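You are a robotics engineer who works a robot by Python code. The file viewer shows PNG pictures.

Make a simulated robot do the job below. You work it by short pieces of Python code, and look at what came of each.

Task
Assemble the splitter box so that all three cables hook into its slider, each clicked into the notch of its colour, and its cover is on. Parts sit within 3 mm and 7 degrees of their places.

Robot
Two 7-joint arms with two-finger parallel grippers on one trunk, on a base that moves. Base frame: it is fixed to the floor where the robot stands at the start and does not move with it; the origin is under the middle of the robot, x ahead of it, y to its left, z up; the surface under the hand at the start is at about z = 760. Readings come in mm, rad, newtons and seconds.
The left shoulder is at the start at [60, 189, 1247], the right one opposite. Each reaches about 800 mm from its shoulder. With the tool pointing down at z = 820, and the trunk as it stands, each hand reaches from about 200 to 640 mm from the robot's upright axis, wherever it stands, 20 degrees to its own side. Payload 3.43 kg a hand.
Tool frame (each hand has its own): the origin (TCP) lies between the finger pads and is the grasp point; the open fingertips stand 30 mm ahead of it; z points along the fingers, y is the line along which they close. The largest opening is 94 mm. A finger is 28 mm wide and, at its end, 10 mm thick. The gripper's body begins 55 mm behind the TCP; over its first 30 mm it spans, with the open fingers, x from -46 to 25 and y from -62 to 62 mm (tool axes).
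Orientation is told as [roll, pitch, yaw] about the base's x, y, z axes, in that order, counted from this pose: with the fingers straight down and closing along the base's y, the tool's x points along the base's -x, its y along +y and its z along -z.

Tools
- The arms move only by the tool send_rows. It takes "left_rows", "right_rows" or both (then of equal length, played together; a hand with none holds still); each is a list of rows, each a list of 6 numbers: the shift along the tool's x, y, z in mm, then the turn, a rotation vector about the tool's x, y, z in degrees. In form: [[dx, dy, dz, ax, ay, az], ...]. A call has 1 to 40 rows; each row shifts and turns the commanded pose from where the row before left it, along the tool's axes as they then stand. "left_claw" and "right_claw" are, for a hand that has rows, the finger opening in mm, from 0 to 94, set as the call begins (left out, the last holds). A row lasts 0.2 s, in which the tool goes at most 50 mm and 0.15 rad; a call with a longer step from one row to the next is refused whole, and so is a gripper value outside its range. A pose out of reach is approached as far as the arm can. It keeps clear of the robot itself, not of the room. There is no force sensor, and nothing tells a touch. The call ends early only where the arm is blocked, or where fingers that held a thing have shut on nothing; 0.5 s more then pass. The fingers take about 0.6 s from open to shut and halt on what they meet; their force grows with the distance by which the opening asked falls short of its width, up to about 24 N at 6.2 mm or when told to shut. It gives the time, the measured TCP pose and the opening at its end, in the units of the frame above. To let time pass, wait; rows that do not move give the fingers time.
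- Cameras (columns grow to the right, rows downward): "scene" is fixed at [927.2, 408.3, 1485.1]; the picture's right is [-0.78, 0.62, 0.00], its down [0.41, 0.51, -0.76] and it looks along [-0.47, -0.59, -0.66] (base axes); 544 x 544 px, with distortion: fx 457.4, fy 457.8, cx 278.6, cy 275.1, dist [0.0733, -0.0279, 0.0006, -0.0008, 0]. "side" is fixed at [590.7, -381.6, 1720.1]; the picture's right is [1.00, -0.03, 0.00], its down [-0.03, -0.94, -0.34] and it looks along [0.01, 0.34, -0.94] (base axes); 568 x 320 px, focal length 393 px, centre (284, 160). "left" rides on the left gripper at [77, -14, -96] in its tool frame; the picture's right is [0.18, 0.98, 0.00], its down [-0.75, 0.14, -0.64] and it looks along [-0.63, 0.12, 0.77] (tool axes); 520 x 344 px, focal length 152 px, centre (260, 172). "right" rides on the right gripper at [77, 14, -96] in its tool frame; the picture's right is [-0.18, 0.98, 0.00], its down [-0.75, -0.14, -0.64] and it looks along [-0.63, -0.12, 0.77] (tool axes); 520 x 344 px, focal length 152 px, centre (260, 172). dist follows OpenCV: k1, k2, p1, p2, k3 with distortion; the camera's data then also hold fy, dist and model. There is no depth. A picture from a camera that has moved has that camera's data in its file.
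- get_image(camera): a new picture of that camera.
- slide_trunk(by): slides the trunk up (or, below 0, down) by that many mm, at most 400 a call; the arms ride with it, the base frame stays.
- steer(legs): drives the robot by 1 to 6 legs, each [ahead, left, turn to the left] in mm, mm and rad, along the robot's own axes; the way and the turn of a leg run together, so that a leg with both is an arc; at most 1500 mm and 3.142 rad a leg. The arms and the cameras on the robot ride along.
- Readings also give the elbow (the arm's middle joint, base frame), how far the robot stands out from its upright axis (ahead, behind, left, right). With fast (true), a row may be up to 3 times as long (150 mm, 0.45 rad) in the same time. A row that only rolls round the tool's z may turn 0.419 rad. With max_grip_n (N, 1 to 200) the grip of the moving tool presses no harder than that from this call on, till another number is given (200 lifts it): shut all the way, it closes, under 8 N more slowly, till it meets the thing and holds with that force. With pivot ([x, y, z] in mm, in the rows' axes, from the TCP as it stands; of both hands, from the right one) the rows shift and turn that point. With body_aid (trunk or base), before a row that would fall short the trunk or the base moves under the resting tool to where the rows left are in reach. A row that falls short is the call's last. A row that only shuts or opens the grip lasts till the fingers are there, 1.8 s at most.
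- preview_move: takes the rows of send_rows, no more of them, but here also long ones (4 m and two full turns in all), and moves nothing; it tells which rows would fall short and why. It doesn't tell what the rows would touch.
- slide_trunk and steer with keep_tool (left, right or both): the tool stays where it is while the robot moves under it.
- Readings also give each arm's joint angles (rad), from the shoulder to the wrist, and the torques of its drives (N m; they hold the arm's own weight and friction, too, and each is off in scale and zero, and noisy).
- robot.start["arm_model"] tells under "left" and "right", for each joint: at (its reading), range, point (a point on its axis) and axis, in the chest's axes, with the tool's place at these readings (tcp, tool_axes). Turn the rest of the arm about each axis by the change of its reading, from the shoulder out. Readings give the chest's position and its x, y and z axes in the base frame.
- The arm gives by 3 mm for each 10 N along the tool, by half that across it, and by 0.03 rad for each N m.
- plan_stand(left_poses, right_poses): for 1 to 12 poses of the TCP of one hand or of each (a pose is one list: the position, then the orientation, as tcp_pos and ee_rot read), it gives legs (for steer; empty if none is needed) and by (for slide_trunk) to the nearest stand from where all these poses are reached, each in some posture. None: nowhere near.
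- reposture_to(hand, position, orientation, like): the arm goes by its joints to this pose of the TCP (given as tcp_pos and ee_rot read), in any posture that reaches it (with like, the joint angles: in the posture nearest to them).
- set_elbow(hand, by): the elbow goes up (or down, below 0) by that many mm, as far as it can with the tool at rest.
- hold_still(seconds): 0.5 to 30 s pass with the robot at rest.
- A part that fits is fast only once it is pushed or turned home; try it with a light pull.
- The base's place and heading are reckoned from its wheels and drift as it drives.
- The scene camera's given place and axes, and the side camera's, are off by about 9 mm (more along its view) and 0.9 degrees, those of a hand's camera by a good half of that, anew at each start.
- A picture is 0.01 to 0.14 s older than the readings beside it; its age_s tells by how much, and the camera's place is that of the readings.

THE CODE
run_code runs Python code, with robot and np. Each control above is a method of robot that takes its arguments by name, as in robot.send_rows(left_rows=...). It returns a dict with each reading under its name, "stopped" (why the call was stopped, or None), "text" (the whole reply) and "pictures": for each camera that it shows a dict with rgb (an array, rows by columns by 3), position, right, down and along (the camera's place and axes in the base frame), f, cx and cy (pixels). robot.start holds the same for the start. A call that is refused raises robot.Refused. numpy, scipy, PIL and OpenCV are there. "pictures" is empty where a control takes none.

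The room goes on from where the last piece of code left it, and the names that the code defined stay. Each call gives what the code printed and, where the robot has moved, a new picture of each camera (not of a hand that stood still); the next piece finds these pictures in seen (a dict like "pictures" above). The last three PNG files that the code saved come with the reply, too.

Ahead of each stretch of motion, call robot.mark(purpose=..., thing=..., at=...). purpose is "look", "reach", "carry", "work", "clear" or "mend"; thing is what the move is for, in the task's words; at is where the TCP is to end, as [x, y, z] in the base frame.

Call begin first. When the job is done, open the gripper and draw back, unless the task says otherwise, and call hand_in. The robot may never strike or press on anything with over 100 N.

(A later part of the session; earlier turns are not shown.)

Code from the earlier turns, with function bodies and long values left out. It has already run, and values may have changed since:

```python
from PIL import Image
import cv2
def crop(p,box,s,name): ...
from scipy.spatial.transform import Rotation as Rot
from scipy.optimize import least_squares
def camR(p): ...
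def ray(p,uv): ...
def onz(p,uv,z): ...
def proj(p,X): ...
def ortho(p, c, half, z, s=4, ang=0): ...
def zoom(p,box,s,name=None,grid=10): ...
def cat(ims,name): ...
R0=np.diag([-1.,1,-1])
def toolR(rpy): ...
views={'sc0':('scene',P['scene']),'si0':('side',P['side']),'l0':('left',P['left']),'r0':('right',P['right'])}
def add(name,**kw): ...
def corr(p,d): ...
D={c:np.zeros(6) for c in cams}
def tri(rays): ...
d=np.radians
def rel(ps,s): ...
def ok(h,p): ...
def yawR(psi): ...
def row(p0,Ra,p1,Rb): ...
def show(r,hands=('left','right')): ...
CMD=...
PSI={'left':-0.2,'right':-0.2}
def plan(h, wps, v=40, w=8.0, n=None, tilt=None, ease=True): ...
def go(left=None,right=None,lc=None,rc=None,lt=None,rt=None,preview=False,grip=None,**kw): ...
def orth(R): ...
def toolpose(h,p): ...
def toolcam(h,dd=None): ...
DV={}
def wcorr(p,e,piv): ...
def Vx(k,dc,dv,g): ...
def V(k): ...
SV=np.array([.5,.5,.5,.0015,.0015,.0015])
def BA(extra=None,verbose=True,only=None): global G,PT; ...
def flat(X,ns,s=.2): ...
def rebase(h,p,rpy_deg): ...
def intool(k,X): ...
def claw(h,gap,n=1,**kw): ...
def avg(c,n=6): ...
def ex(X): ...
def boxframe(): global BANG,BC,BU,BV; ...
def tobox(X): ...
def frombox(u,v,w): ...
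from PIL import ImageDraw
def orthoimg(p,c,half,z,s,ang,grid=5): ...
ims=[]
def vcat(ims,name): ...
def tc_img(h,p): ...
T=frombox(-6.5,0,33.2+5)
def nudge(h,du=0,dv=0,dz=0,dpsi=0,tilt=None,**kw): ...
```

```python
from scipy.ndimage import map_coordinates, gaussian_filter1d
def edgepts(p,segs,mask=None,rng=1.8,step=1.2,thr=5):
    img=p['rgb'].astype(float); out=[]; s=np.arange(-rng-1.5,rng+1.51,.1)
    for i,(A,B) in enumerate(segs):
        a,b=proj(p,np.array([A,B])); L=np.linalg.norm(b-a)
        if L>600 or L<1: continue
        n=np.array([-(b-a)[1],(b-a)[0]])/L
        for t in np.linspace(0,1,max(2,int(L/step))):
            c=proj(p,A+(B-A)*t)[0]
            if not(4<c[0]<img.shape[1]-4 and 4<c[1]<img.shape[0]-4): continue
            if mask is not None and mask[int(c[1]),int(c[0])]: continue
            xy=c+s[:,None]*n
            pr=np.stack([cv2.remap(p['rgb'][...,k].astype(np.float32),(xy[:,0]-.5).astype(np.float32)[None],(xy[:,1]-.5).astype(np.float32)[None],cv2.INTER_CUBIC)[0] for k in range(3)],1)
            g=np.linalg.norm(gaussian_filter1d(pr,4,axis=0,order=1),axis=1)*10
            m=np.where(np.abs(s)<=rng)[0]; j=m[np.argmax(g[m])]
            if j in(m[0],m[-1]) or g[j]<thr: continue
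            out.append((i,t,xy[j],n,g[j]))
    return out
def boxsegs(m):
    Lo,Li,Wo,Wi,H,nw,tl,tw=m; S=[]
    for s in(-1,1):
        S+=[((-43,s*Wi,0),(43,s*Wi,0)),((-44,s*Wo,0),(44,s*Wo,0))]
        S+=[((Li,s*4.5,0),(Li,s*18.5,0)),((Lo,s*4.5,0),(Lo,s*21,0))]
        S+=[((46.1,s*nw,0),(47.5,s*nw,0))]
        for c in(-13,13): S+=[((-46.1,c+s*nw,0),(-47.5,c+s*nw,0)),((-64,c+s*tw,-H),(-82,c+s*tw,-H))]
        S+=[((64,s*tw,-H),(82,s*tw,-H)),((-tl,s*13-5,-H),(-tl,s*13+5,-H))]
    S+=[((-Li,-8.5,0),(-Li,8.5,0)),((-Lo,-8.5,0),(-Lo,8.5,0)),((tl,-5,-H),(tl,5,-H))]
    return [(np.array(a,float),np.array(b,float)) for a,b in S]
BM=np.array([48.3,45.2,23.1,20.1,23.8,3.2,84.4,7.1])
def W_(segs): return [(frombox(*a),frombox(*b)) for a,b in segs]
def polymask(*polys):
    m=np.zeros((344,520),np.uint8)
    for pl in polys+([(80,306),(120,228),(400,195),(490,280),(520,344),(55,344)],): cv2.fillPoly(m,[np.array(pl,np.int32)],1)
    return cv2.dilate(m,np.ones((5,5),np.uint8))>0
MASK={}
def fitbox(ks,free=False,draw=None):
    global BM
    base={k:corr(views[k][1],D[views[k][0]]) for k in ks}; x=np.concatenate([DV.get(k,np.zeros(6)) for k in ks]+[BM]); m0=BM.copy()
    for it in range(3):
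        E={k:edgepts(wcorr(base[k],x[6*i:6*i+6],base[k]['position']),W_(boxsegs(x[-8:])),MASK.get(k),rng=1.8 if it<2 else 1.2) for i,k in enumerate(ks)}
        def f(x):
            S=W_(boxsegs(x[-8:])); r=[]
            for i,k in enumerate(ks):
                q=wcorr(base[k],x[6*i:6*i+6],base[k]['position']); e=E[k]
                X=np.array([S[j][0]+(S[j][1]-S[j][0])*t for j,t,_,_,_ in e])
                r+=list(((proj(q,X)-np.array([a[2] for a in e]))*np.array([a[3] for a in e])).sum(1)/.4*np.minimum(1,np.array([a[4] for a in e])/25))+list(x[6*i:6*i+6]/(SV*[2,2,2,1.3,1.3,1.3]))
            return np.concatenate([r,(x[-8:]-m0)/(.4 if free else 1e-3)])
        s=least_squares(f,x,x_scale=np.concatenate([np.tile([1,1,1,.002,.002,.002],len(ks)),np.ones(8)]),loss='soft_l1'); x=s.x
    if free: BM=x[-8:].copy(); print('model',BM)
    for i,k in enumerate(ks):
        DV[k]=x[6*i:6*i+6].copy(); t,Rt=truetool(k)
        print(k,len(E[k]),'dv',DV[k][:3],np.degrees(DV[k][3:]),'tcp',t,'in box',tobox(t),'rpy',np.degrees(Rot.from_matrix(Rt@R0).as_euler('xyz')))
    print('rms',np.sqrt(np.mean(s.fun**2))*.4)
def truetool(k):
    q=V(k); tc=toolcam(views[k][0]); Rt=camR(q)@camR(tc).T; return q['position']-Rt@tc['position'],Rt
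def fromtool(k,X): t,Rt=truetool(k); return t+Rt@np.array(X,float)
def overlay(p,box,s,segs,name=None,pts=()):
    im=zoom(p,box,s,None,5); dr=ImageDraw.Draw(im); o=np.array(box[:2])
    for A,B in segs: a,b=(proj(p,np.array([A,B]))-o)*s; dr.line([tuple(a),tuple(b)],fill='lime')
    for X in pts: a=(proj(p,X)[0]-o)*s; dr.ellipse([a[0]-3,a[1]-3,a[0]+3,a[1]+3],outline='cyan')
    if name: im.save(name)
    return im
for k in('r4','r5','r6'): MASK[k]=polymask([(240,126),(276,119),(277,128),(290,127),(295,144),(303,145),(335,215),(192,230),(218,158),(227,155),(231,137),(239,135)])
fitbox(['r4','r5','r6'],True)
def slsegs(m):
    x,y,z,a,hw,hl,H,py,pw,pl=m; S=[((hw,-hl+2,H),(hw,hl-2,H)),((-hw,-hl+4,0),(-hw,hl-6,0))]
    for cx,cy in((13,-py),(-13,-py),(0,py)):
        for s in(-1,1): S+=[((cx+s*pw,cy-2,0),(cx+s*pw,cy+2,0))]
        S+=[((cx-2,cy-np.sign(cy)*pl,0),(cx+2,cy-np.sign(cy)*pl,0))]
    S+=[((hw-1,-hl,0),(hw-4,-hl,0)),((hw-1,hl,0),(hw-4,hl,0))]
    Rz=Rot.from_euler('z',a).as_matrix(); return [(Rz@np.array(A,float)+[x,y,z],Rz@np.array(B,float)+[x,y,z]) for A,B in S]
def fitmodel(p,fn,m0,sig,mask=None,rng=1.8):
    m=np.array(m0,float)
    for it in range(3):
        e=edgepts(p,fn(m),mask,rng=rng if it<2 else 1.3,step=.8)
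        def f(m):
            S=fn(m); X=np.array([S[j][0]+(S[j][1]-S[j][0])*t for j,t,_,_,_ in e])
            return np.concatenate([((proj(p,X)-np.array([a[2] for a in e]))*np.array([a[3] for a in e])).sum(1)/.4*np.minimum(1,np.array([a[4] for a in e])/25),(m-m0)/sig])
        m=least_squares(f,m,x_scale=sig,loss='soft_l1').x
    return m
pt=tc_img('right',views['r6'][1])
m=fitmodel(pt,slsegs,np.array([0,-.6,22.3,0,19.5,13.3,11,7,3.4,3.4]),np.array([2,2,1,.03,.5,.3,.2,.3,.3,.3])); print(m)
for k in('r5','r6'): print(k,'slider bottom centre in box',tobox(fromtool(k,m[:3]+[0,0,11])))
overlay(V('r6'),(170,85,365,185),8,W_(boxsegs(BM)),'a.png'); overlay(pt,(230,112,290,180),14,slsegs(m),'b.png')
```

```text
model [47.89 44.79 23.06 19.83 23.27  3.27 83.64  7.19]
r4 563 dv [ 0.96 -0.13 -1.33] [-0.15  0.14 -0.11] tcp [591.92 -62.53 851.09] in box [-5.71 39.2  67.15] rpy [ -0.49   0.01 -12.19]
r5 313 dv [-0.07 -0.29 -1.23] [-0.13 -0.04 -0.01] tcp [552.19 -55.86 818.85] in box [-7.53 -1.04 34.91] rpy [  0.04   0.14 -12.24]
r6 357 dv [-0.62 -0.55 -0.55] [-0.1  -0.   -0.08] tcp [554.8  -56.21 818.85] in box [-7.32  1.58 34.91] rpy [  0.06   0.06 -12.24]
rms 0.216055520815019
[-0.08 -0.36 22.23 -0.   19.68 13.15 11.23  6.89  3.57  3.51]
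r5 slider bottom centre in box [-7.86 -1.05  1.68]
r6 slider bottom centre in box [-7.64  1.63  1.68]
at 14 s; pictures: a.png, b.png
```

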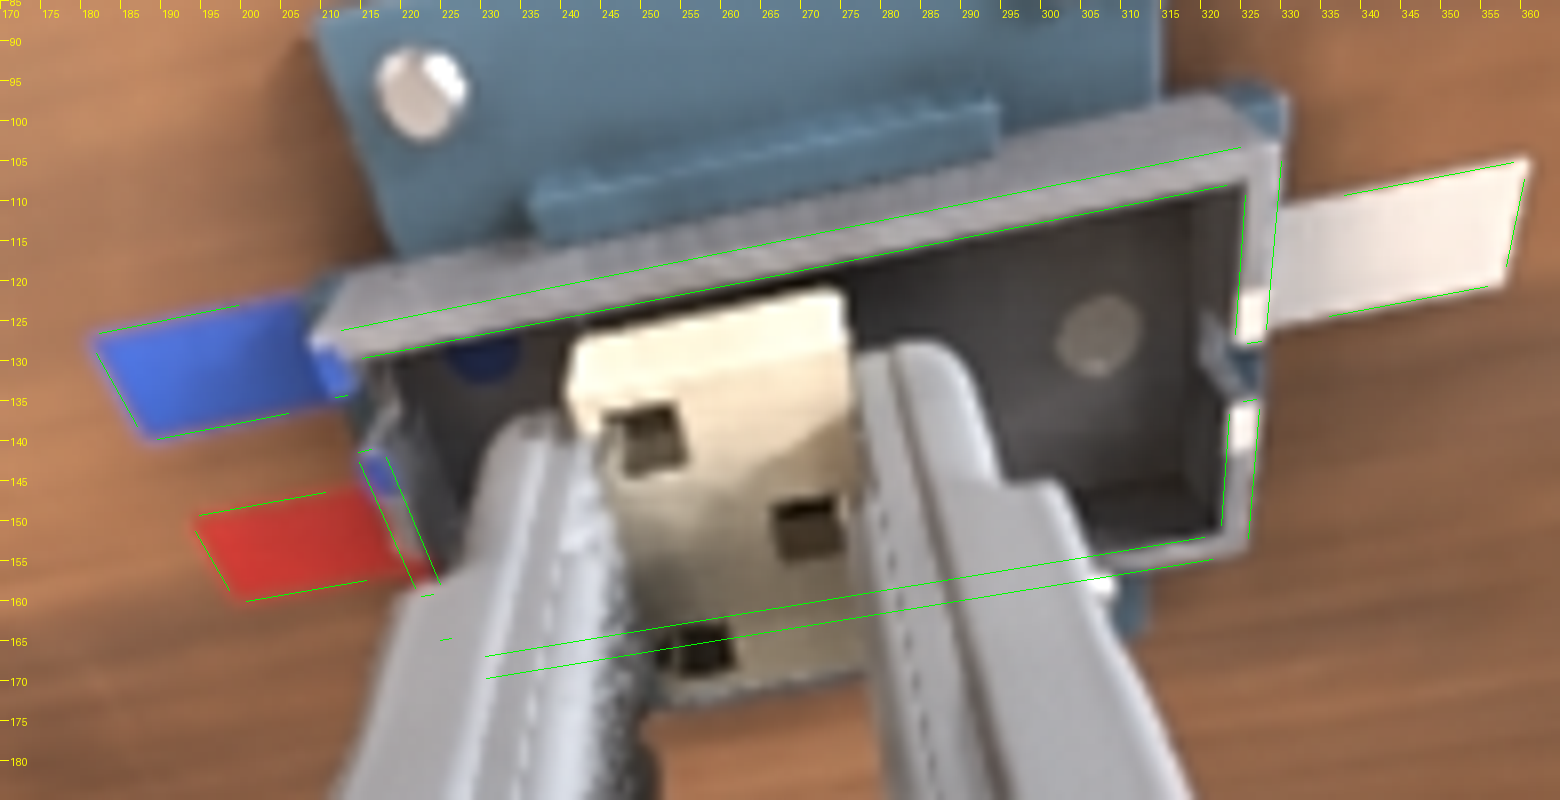

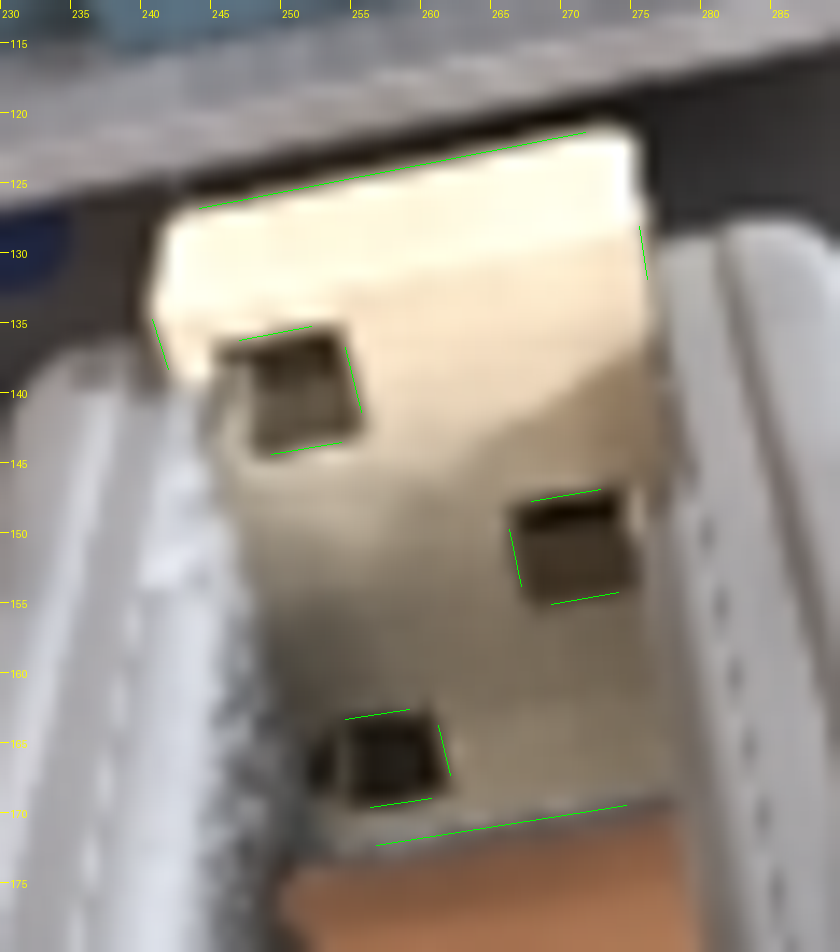

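```python
BM[:]=BM*48.1/47.89; BM[4]=23.6
r=nudge('right',0,-1.2,-0.7)
def look(h,k,mask=None):
    views[k]=(h,avg(h)); MASK[k]=mask; fitbox([k])
fitbox(['r5','r6'])
look('right','r7',MASK['r6'])
for k in('r5','r6','r7'): print(k,'slider bottom centre in box',tobox(fromtool(k,m[:3]+[0,0,11])))
overlay(V('r7'),(170,85,365,185),8,W_(boxsegs(BM)),'a.png')
```

```text
stopped None clock 14.6
right [552.4, -55.9, 817.2] [  0.17   0.11 -12.2 ] gap 25.3 q [-0.412, 1.093, 0.475, 2.032, -0.01, -0.457, 0.632] tau [-0.56, -10.34, -3.5, 0.96, 0.06, -0.11, 0.0]
base [295.9, 48.3, -0.006] chest [300.6, 49.1, 1242.6]
 cmd [554.11 -55.22 820.74] -12.1 from cam [555.62 -54.68 818.71] [  0.12   0.12 -12.25] log 7
r5 313 dv [-0.18 -0.27 -0.69] [-0.09  0.04 -0.  ] tcp [551.96 -55.79 819.29] in box [-7.5  -1.28 35.35] rpy [  0.05   0.23 -12.24]
r6 355 dv [-0.69 -0.52 -0.07] [-0.08  0.08 -0.08] tcp [554.61 -56.13 819.24] in box [-7.28  1.39 35.3 ] rpy [  0.07   0.14 -12.24]
rms 0.22600267664758397
r7 271 dv [ 6.75 -0.93  2.54] [ 0.39  2.7  -1.08] tcp [557.88 -56.17 818.23] in box [-6.63  4.59 34.28] rpy [ -0.1    2.84 -13.34]
rms 0.7721033472794631
r5 slider bottom centre in box [-7.83 -1.34  2.12]
r6 slider bottom centre in box [-7.6   1.38  2.07]
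r7 slider bottom centre in box [-7.02  3.01  1.09]
at 15 s; pictures: scene, side, a.png
```

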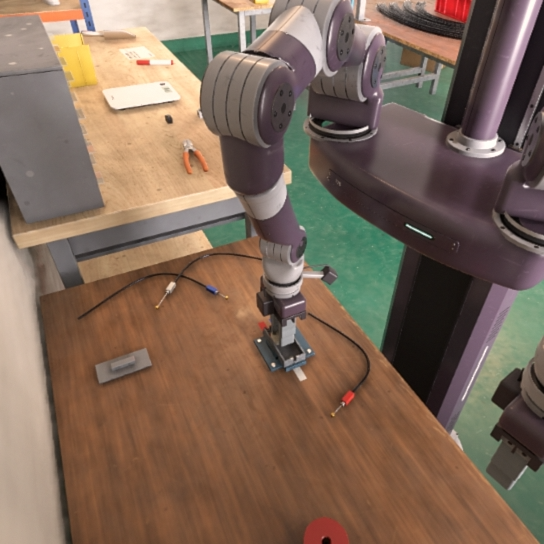

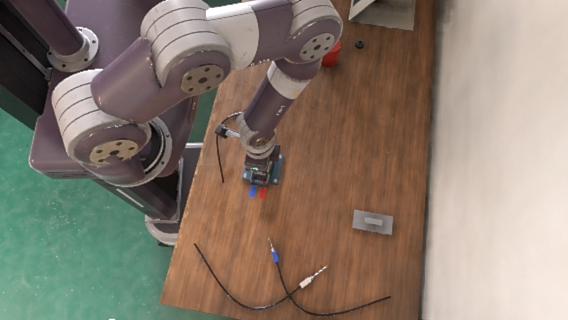

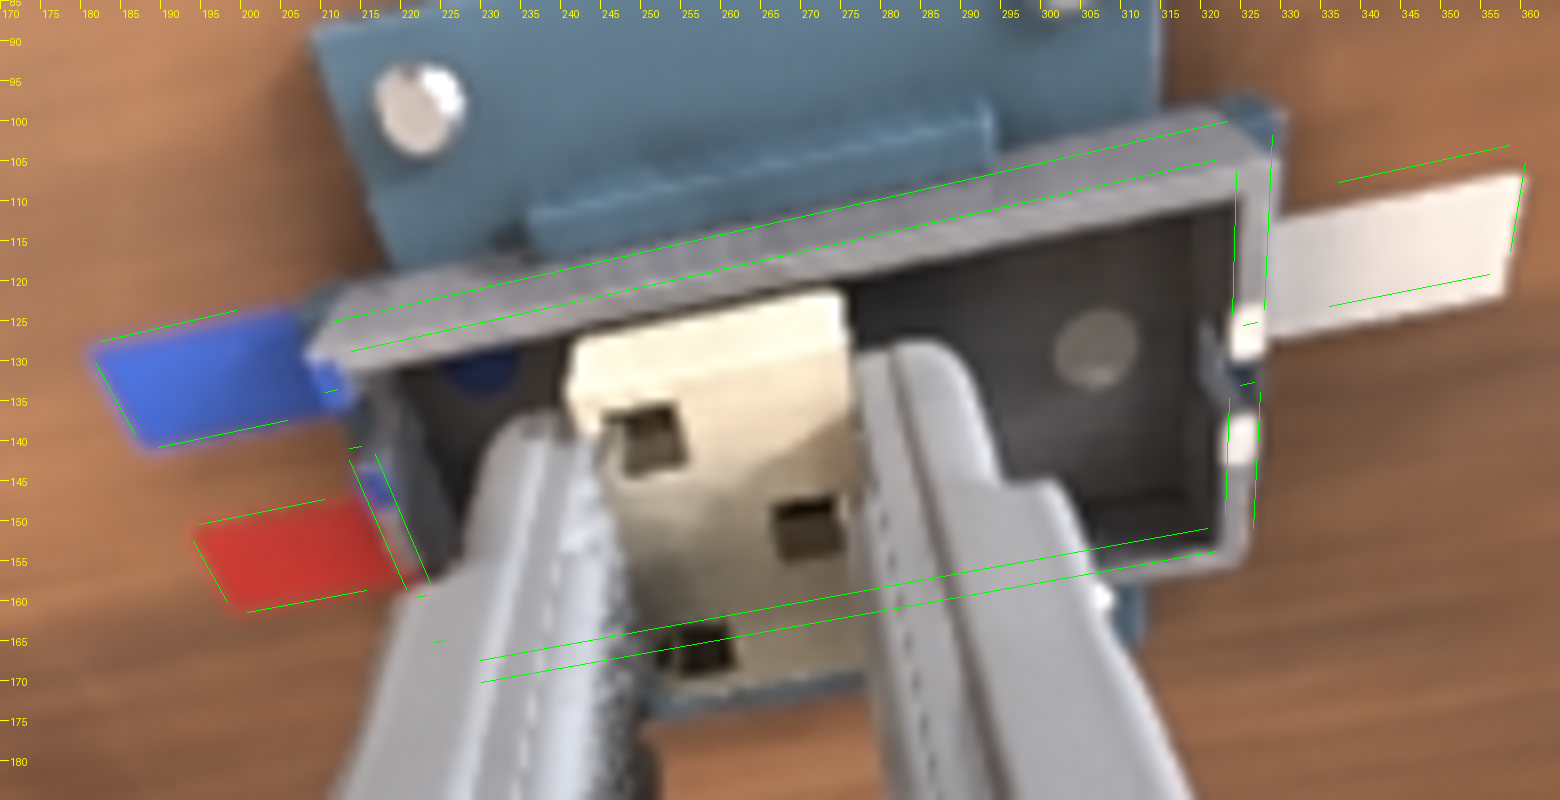

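```python
def coarse(k,segs=None,R=4):
    q=corr(views[k][1],D[views[k][0]]); img=q['rgb'].astype(np.float32); img=cv2.GaussianBlur(img,(0,0),.7)
    gx=cv2.Sobel(img,cv2.CV_32F,1,0)/8; gy=cv2.Sobel(img,cv2.CV_32F,0,1)/8
    X=[];N=[]
    for A,B in segs or W_(boxsegs(BM)):
        a,b=proj(q,np.array([A,B])); L=np.linalg.norm(b-a)
        for t in np.linspace(0,1,int(np.clip(L/2,2,15))): X.append(A+(B-A)*t); N.append(np.array([-(b-a)[1],(b-a)[0]])/L)
    X=np.array(X);N=np.array(N); uv=proj(q,X); okk=(uv[:,0]>8)&(uv[:,0]<512)&(uv[:,1]>8)&(uv[:,1]<336); X,N,uv=X[okk],N[okk],uv[okk]
    if MASK.get(k) is not None: okk=~MASK[k][uv[:,1].astype(int),uv[:,0].astype(int)]; X,N=X[okk],N[okk]
    best=(-1,None)
    for a in np.arange(-R,R+.1,.5):
        for b in np.arange(-R,R+.1,.5):
            for c in (-3,-1.5,0,1.5,3):
                uv=(proj(q,X-[a,b,c])-.5).astype(np.float32)
                g=cv2.remap(gx,uv[None,:,0],uv[None,:,1],cv2.INTER_LINEAR)[0]*N[:,:1]+cv2.remap(gy,uv[None,:,0],uv[None,:,1],cv2.INTER_LINEAR)[0]*N[:,1:]
                s=np.minimum(np.linalg.norm(g,axis=1),60).sum()
                if s>best[0]: best=(s,[a,b,c])
    DV[k]=np.array(best[1]+[0,0,0],float)
def look(h,k,mask=None):
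    views[k]=(h,avg(h)); MASK[k]=mask; coarse(k); fitbox([k])
coarse('r7'); fitbox(['r7'])
for k in('r5','r6','r7'): print(k,'slider bottom centre in box',tobox(fromtool(k,m[:3]+[0,0,11])))
overlay(V('r7'),(170,85,365,185),8,W_(boxsegs(BM)),'a.png')
```

```text
r7 351 dv [-1.67 -0.3  -0.35] [-0.16  0.1  -0.04] tcp [553.78 -55.25 818.31] in box [-6.6   0.39 34.37] rpy [ -0.06   0.19 -12.29]
rms 0.22421599686514815
r5 slider bottom centre in box [-7.83 -1.34  2.12]
r6 slider bottom centre in box [-7.6   1.38  2.07]
r7 slider bottom centre in box [-6.99  0.35  1.14]
at 15 s; pictures: a.png
```

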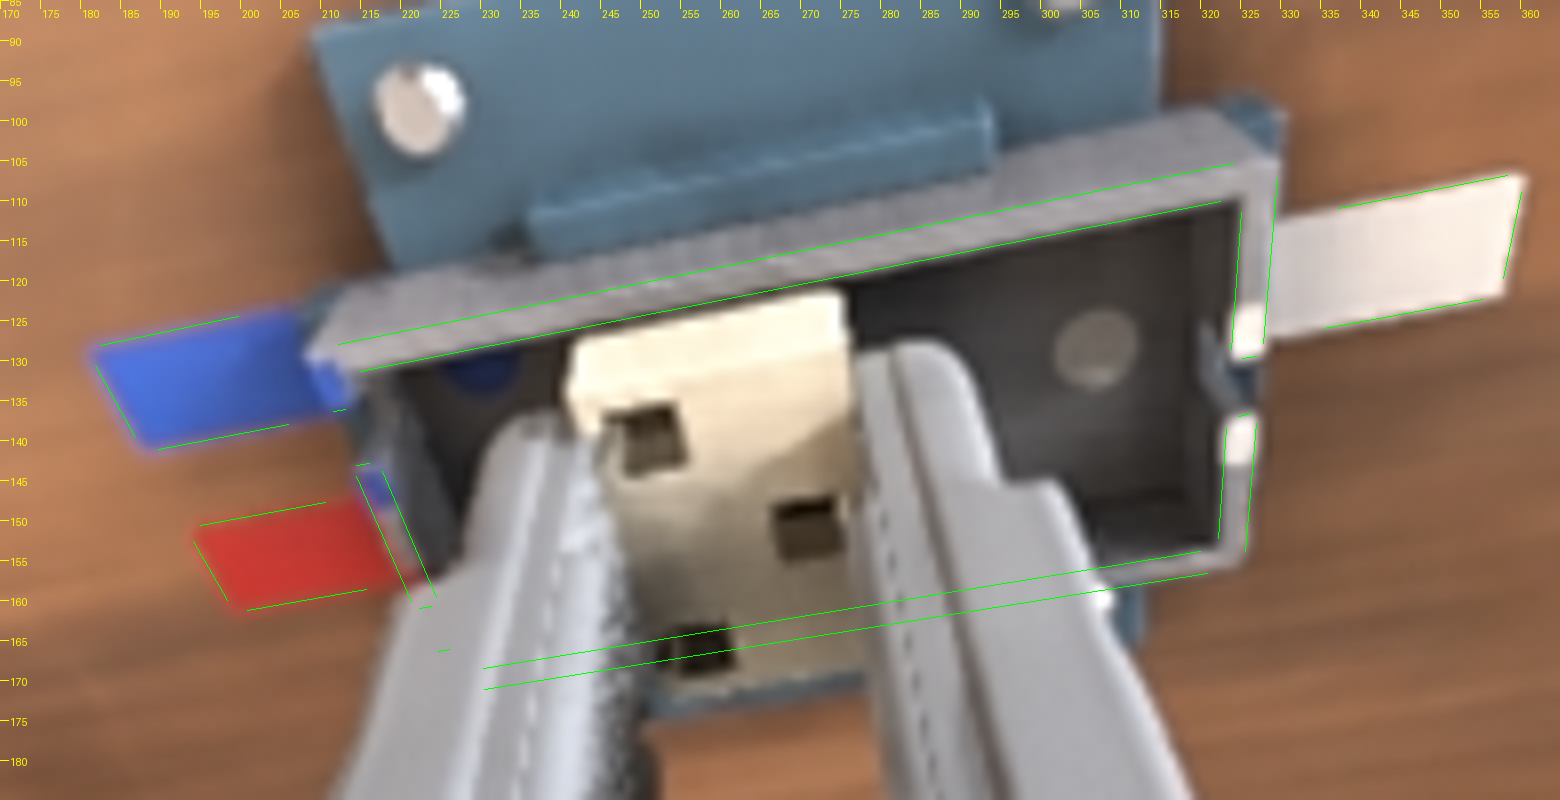

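```python
ms=m.copy()
def slider_now(k):
    pt=tc_img('right',views[k][1]); mm=fitmodel(pt,slsegs,ms,np.array([2,2,2,.03,.01,.01,.01,.01,.01,.01])); print('in tool',mm[:4],'bottom centre in box',tobox(fromtool(k,mm[:3]+[0,0,11]))); return mm
r=nudge('right',0,-0.2,-6,v=3,ease=False)
look('right','r8',MASK['r6']); mm=slider_now('r8')
overlay(V('r8'),(170,85,365,185),8,W_(boxsegs(BM)),'a.png'); overlay(tc_img('right',views['r8'][1]),(230,112,290,180),10,slsegs(ms),'b.png')
```

```text
stopped None clock 15.4
right [551.9, -52.7, 811.5] [  0.17   0.06 -12.2 ] gap 25.3 q [-0.415, 1.112, 0.478, 2.014, -0.01, -0.464, 0.635] tau [-0.14, -10.15, -3.6, 1.34, -0.07, 0.01, -0.03]
base [296.0, 48.3, -0.006] chest [300.7, 49.1, 1242.6]
 cmd [553.91 -55.18 814.74] -12.1 from cam [552.04 -54.92 813.97] [  0.13   0.08 -12.36] log 8
r8 317 dv [ 1.71  0.12 -0.68] [-0.03  0.42  0.03] tcp [553.15 -54.82 812.85] in box [-6.3  -0.32 28.9 ] rpy [  0.01   0.48 -12.33]
rms 0.2586599949010355
in tool [-0.49 -0.47 22.86  0.  ] bottom centre in box [-6.77 -0.11 -4.96]
at 15 s; pictures: scene, right, side, a.png, b.png
```

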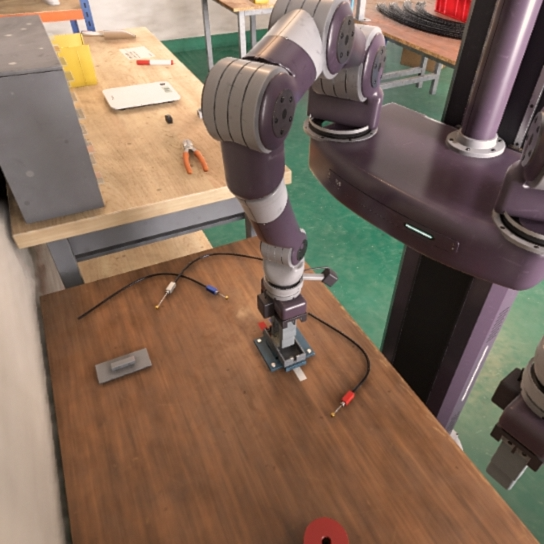

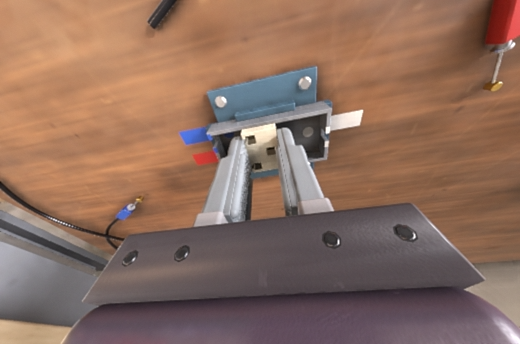

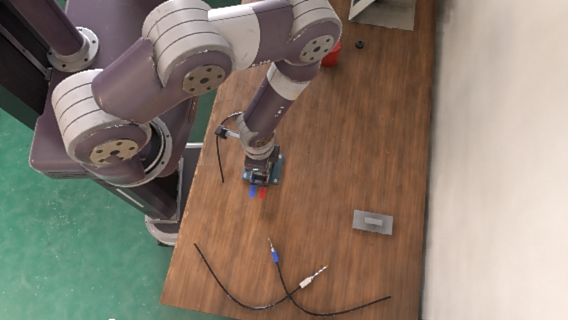

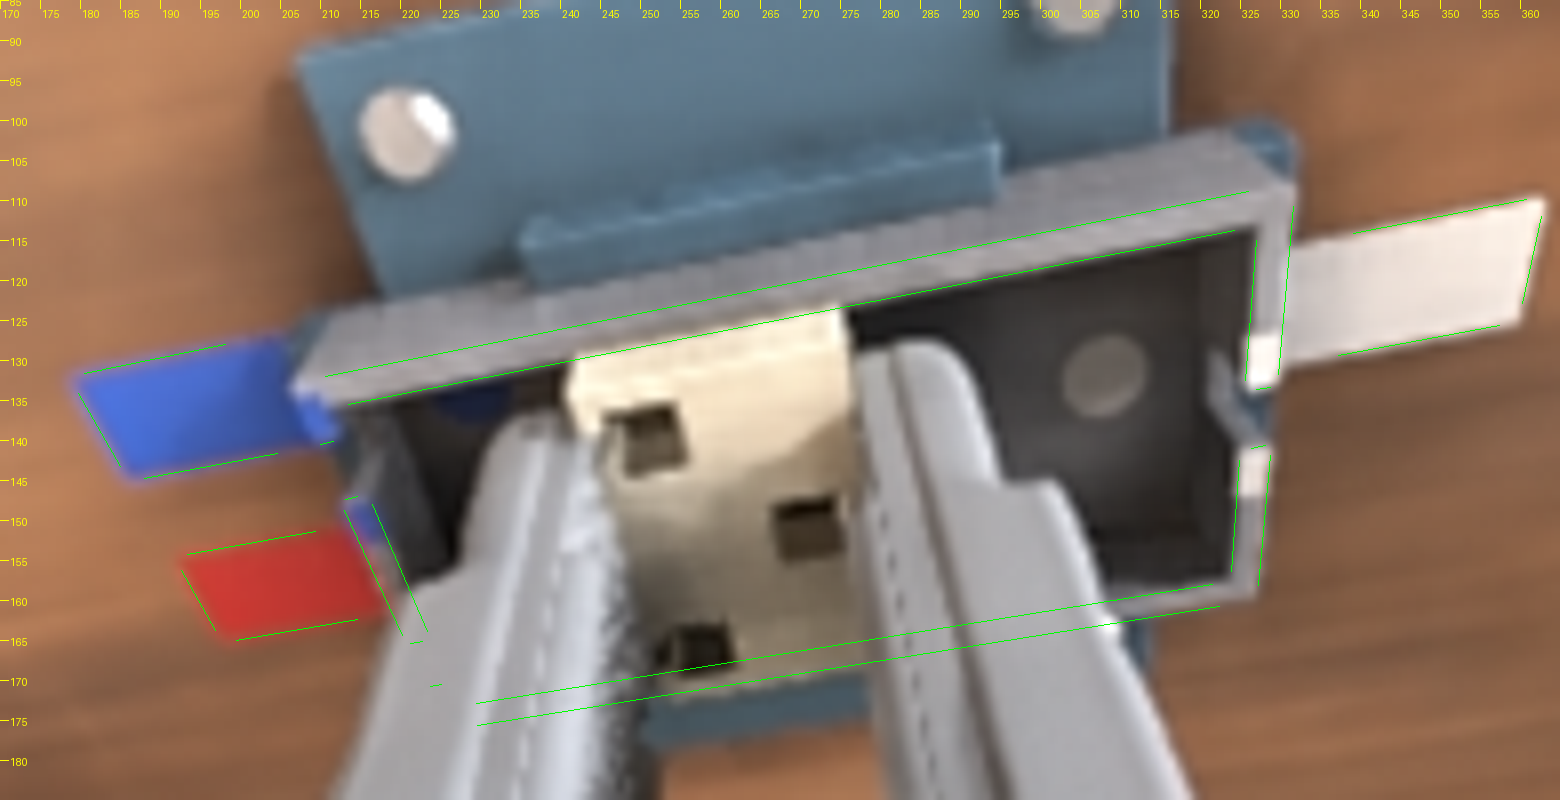

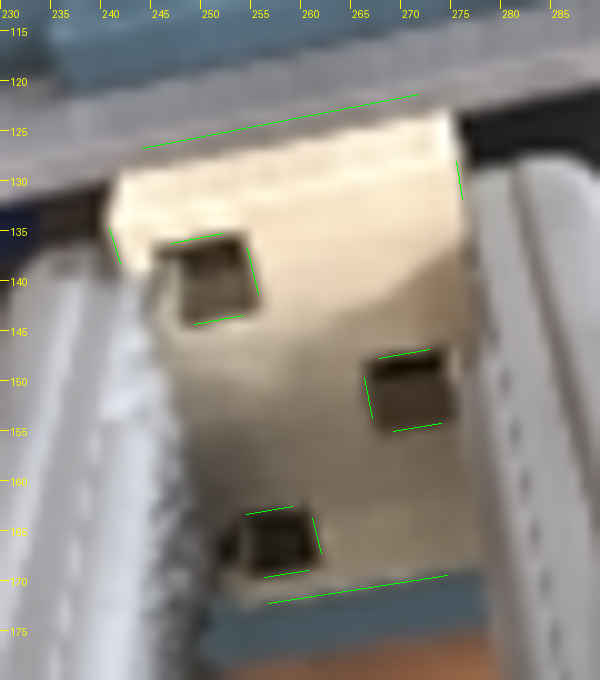

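```python
c=CMD['right'][0]; a=c+[0,0,-9.0]-0.8*BU; b=c+[0,0,-9.6]-2.5*BU
r=go(right=[(*a,PSI['right']),(*b,PSI['right'])],v=3,ease=False)
look('right','r9',MASK['r6'])
print(tobox(fromtool('r9',ms[:3]+[0,0,11])))
overlay(V('r9'),(170,85,370,190),8,W_(boxsegs(BM)),'a.png'); overlay(tc_img('right',views['r9'][1]),(230,112,290,180),10,slsegs(ms),'b.png')
zoom(views['r5'][1],(455,0,520,100),12,'c.png',5)
```

```text
stopped None clock 17.0
right [552.9, -55.8, 802.0] [  0.17   0.11 -12.2 ] gap 25.3 q [-0.401, 1.145, 0.482, 1.983, -0.01, -0.471, 0.62] tau [0.39, -9.72, -2.99, 1.45, 0.06, 0.07, -0.07]
base [295.9, 48.3, -0.006] chest [300.5, 49.4, 1242.6]
 cmd [553.39 -57.63 805.14] -12.1 from cam [554.02 -57.33 803.52] [  0.22   0.02 -12.23] log 9
r9 325 dv [ 0.6  -0.24 -0.15] [-0.04  0.67 -0.04] tcp [553.63 -57.67 802.65] in box [-8.99  0.75 18.71] rpy [  0.04   0.67 -12.28]
rms 0.2890396350239318
[ -9.32   0.44 -14.52]
at 17 s; pictures: scene, right, side, a.png, b.png, c.png
```

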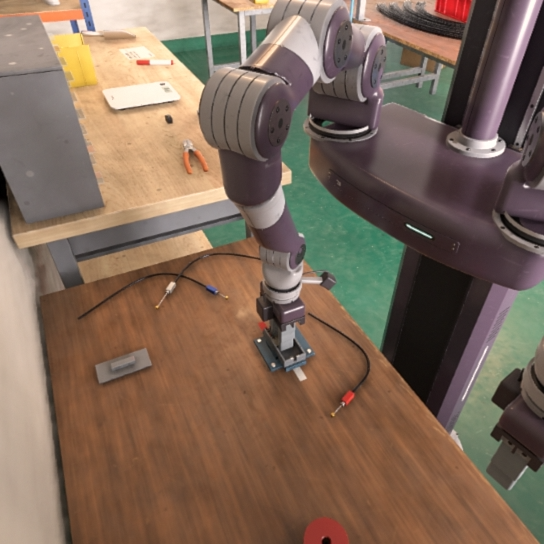

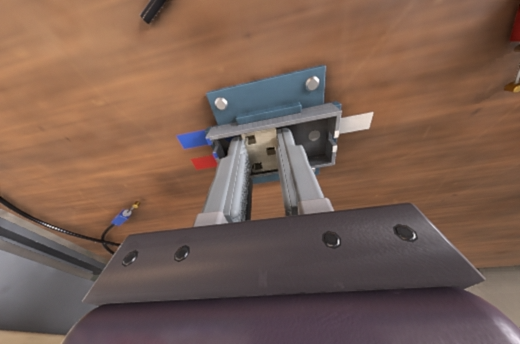

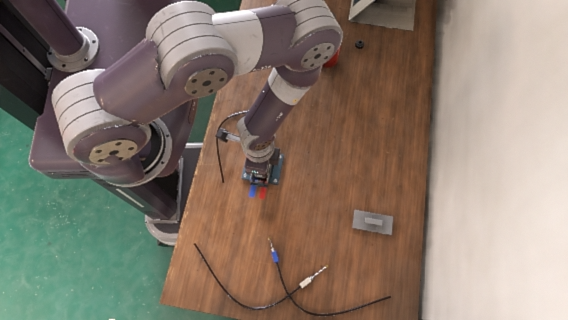

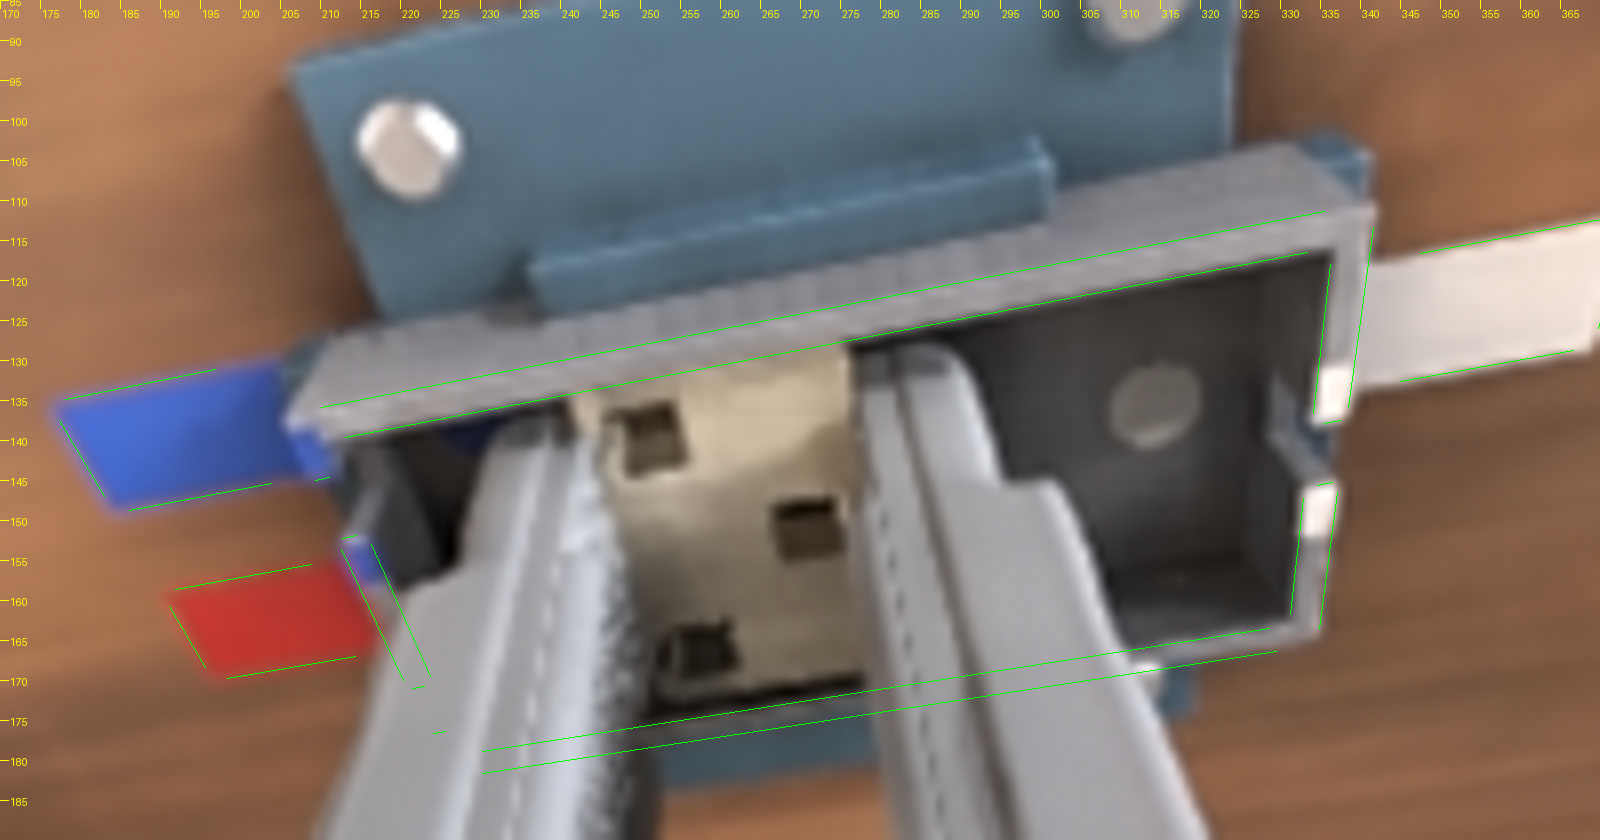

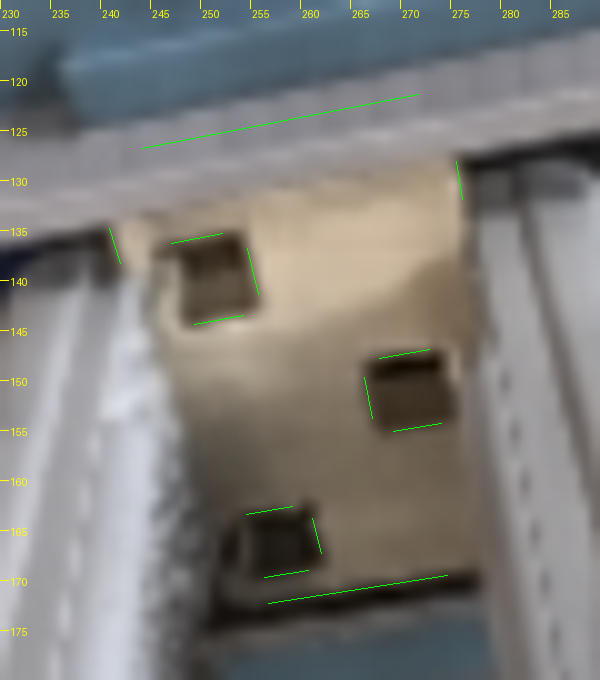

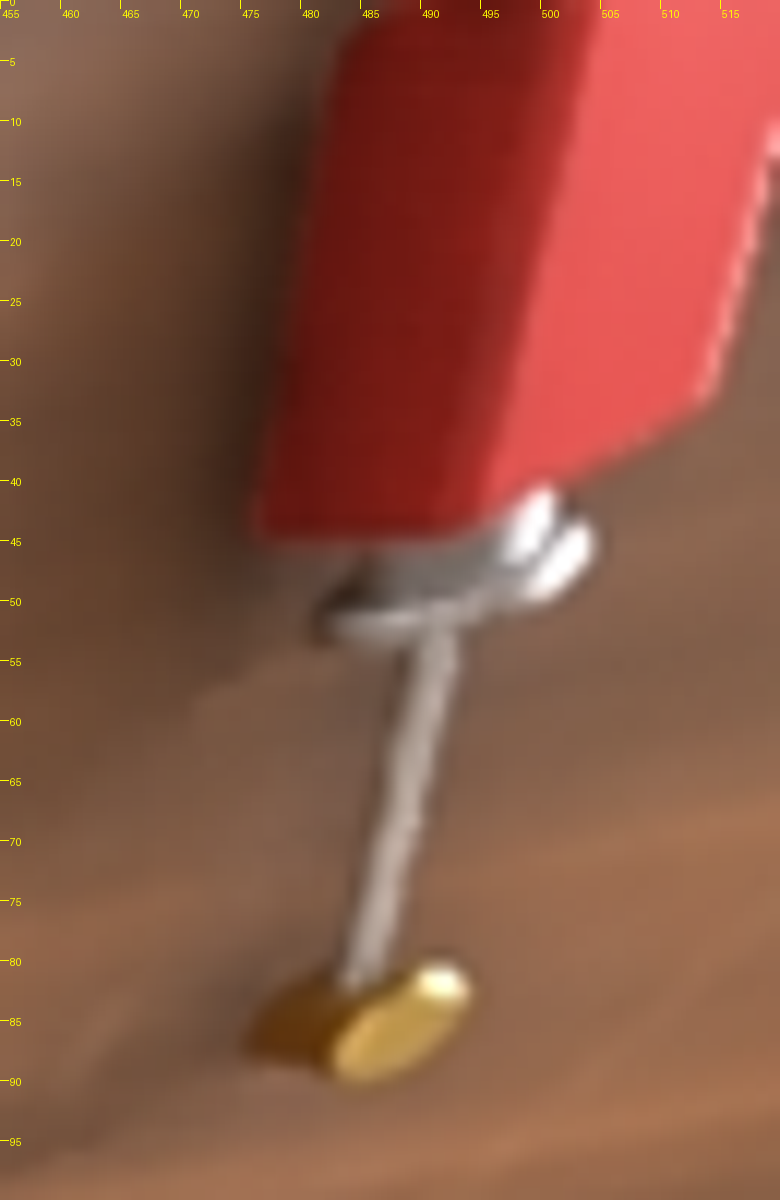

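```python
fitbox(['r4','r5','r6','r7','r8','r9'],True)
t,Rt=truetool('r9'); print(t,CMD['right'][0])
robot.mark(purpose='clear',thing='slider',at=[553,-58,840])
r=claw('right',31)
rebase('right',[553.5,-57.4,803.0],[0.1,0.1,-12.25])
robot.mark(purpose='reach',thing='white cable',at=[647,-341,792])
r=go(right=[(553.5,-57.4,836,-12.25),(590,-190,865,-75),(646.8,-341.3,822,-145.8)],rt=[0,0,0],w=8.4)
views['r10']=('right',avg('right'))
zoom(views['r10'][1],(190,0,320,190),6,'a.png',10)
zoom(avg('scene'),(245,305,325,390),10,'b.png')
```

```text
model [47.78 44.71 22.97 19.75 22.9   3.24 83.27  7.17]
r4 566 dv [ 1.1  -0.05 -1.77] [-0.18  0.16 -0.12] tcp [592.03 -62.51 850.65] in box [-5.67 39.3  66.7 ] rpy [ -0.53   0.02 -12.2 ]
r5 315 dv [-0.07 -0.2  -1.59] [-0.18 -0.13 -0.02] tcp [552.32 -55.86 818.62] in box [-7.5  -0.91 34.68] rpy [  0.01   0.04 -12.26]
r6 358 dv [-0.61 -0.43 -0.93] [-0.17 -0.09 -0.1 ] tcp [554.94 -56.2  818.6 ] in box [-7.28  1.72 34.66] rpy [  0.02  -0.05 -12.26]
r7 353 dv [-1.59 -0.25 -1.24] [-0.23 -0.08 -0.05] tcp [554.13 -55.33 817.66] in box [-6.6   0.74 33.72] rpy [ -0.09  -0.01 -12.3 ]
r8 318 dv [ 1.59  0.11 -1.64] [-0.1   0.12  0.02] tcp [553.46 -54.93 812.24] in box [-6.35  0.01 28.3 ] rpy [  0.     0.17 -12.33]
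r9 331 dv [ 0.45 -0.26 -1.03] [-0.11  0.35 -0.05] tcp [553.94 -57.8  802.15] in box [-9.05  1.08 18.21] rpy [  0.04   0.34 -12.28]
rms 0.2217331502144965
[553.94 -57.8  802.15] [553.39 -57.63 805.14]
stopped None clock 17.5
right [552.8, -58.7, 801.9] [  0.17   0.17 -12.32] gap 31.2 q [-0.4, 1.147, 0.483, 1.981, -0.009, -0.471, 0.618] tau [-0.53, -10.96, -3.56, 1.56, 0.02, -0.06, 0.05]
base [296.0, 48.3, -0.006] chest [300.7, 48.9, 1242.5]
 cmd [553.39 -57.63 805.14] -12.1 from cam [552.53 -58.02 801.44] [  0.15   0.01 -12.21] log 10
stopped None clock 22.1
right [645.9, -341.2, 821.9] [   0.17    0.17 -145.7 ] gap 31.2 q [0.607, 1.15, 0.274, 1.691, 0.026, 0.023, 1.904] tau [-0.1, -13.26, -6.19, -1.17, -0.03, -0.01, 0.04]
base [295.9, 48.3, -0.006] chest [300.2, 48.2, 1243.2]
 cmd [ 646.8 -341.3  822. ] -145.8 from cam [ 646.84 -342.96  821.36] [   0.13    0.08 -145.52] log 11
at 22 s; pictures: scene, right, side, a.png, b.png
```

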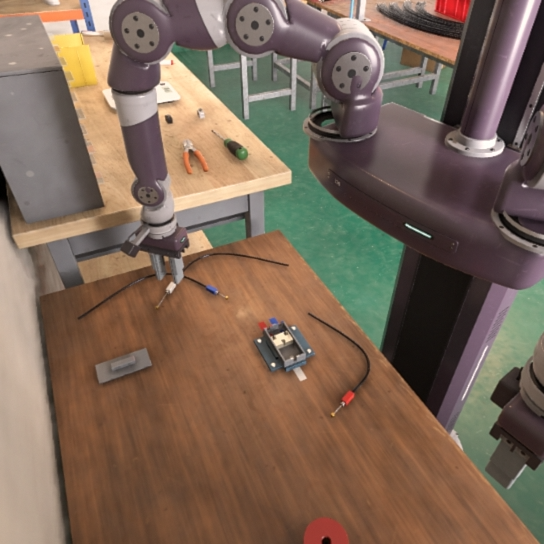

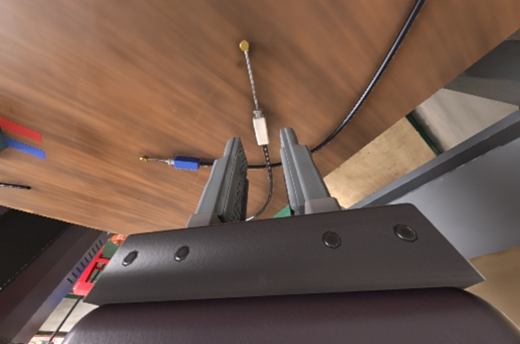

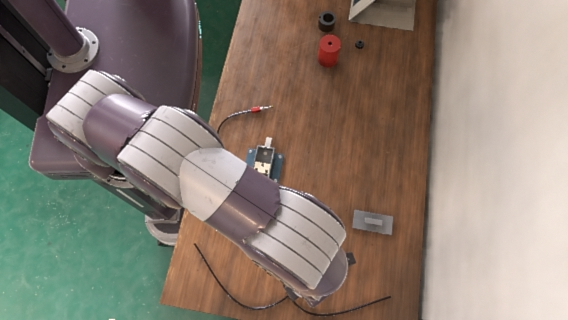

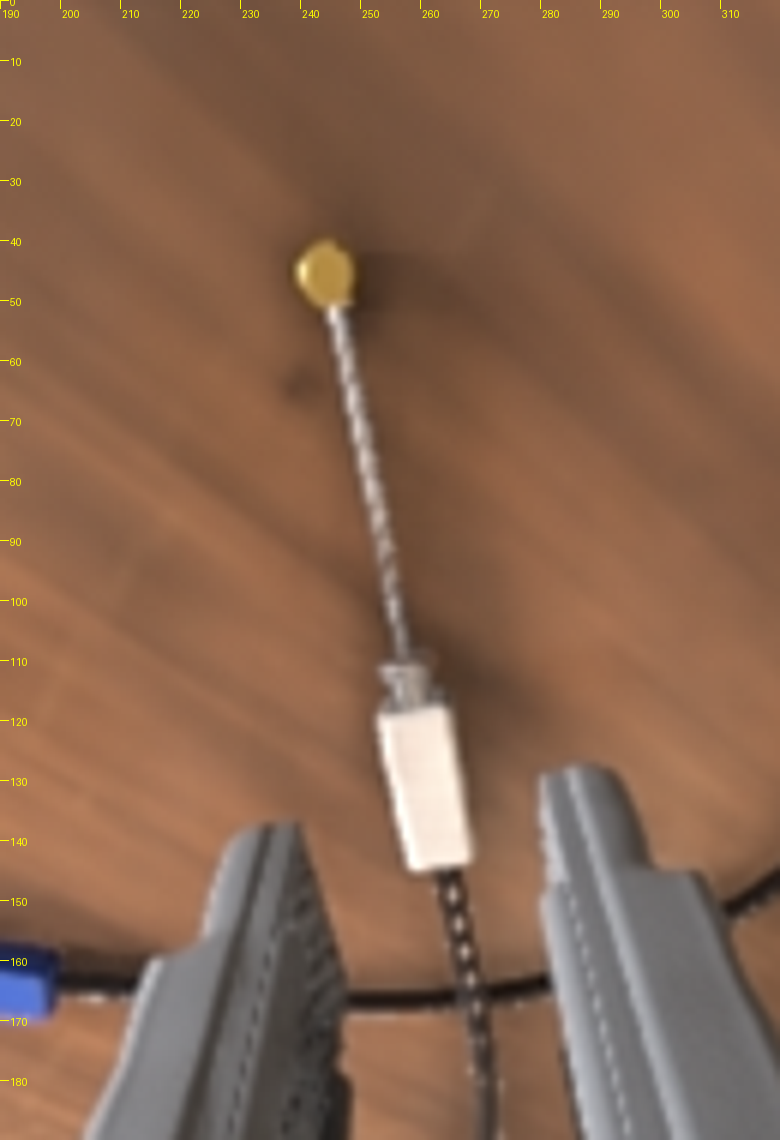

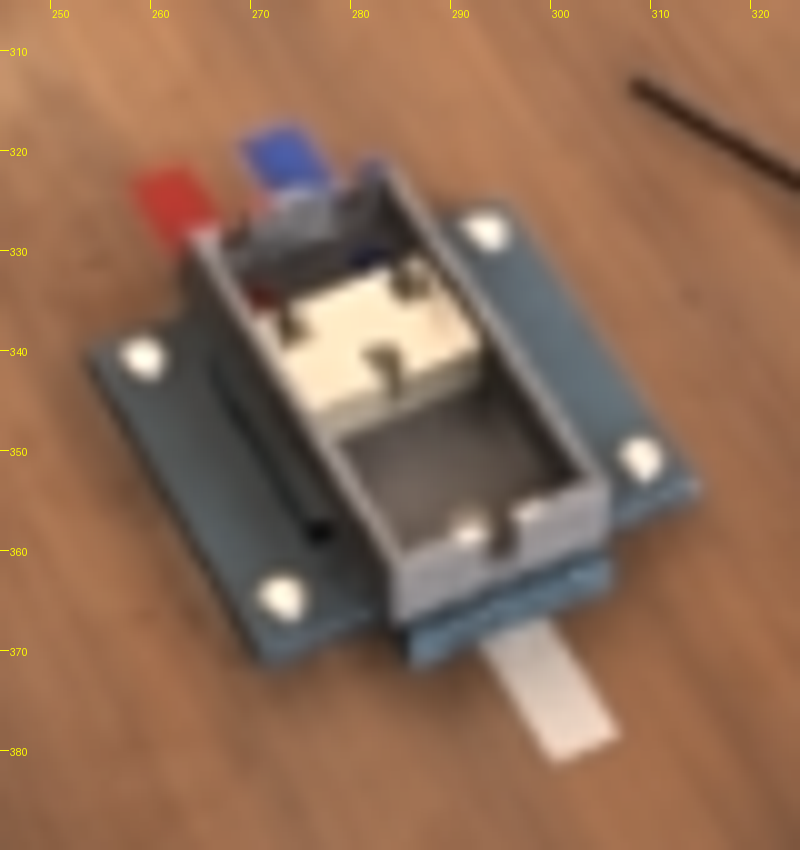

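```python
BM[:]=BM*48.1/BM[0]
p=views['r10'][1]
cat([zoom(p,(232,33,258,60),18,None,5),zoom(p,(245,103,277,152),18,None,5),zoom(p,(135,148,203,176),10,None,5)],'a.png')
pt=tc_img('right',p)
def tortho(pt,c,half,z,s): # tool-frame top view: right=+x(tool), up=+y(tool)
    return orthoimg(pt,c,half,z,s,0)
vcat([tortho(pt,(30,0),(50,12),z,16) for z in(49.0,55)],'b.png')
zoom(p,(0,110,60,195),10,'c.png',5)
```

```text
at 22 s; pictures: a.png, b.png, c.png
```

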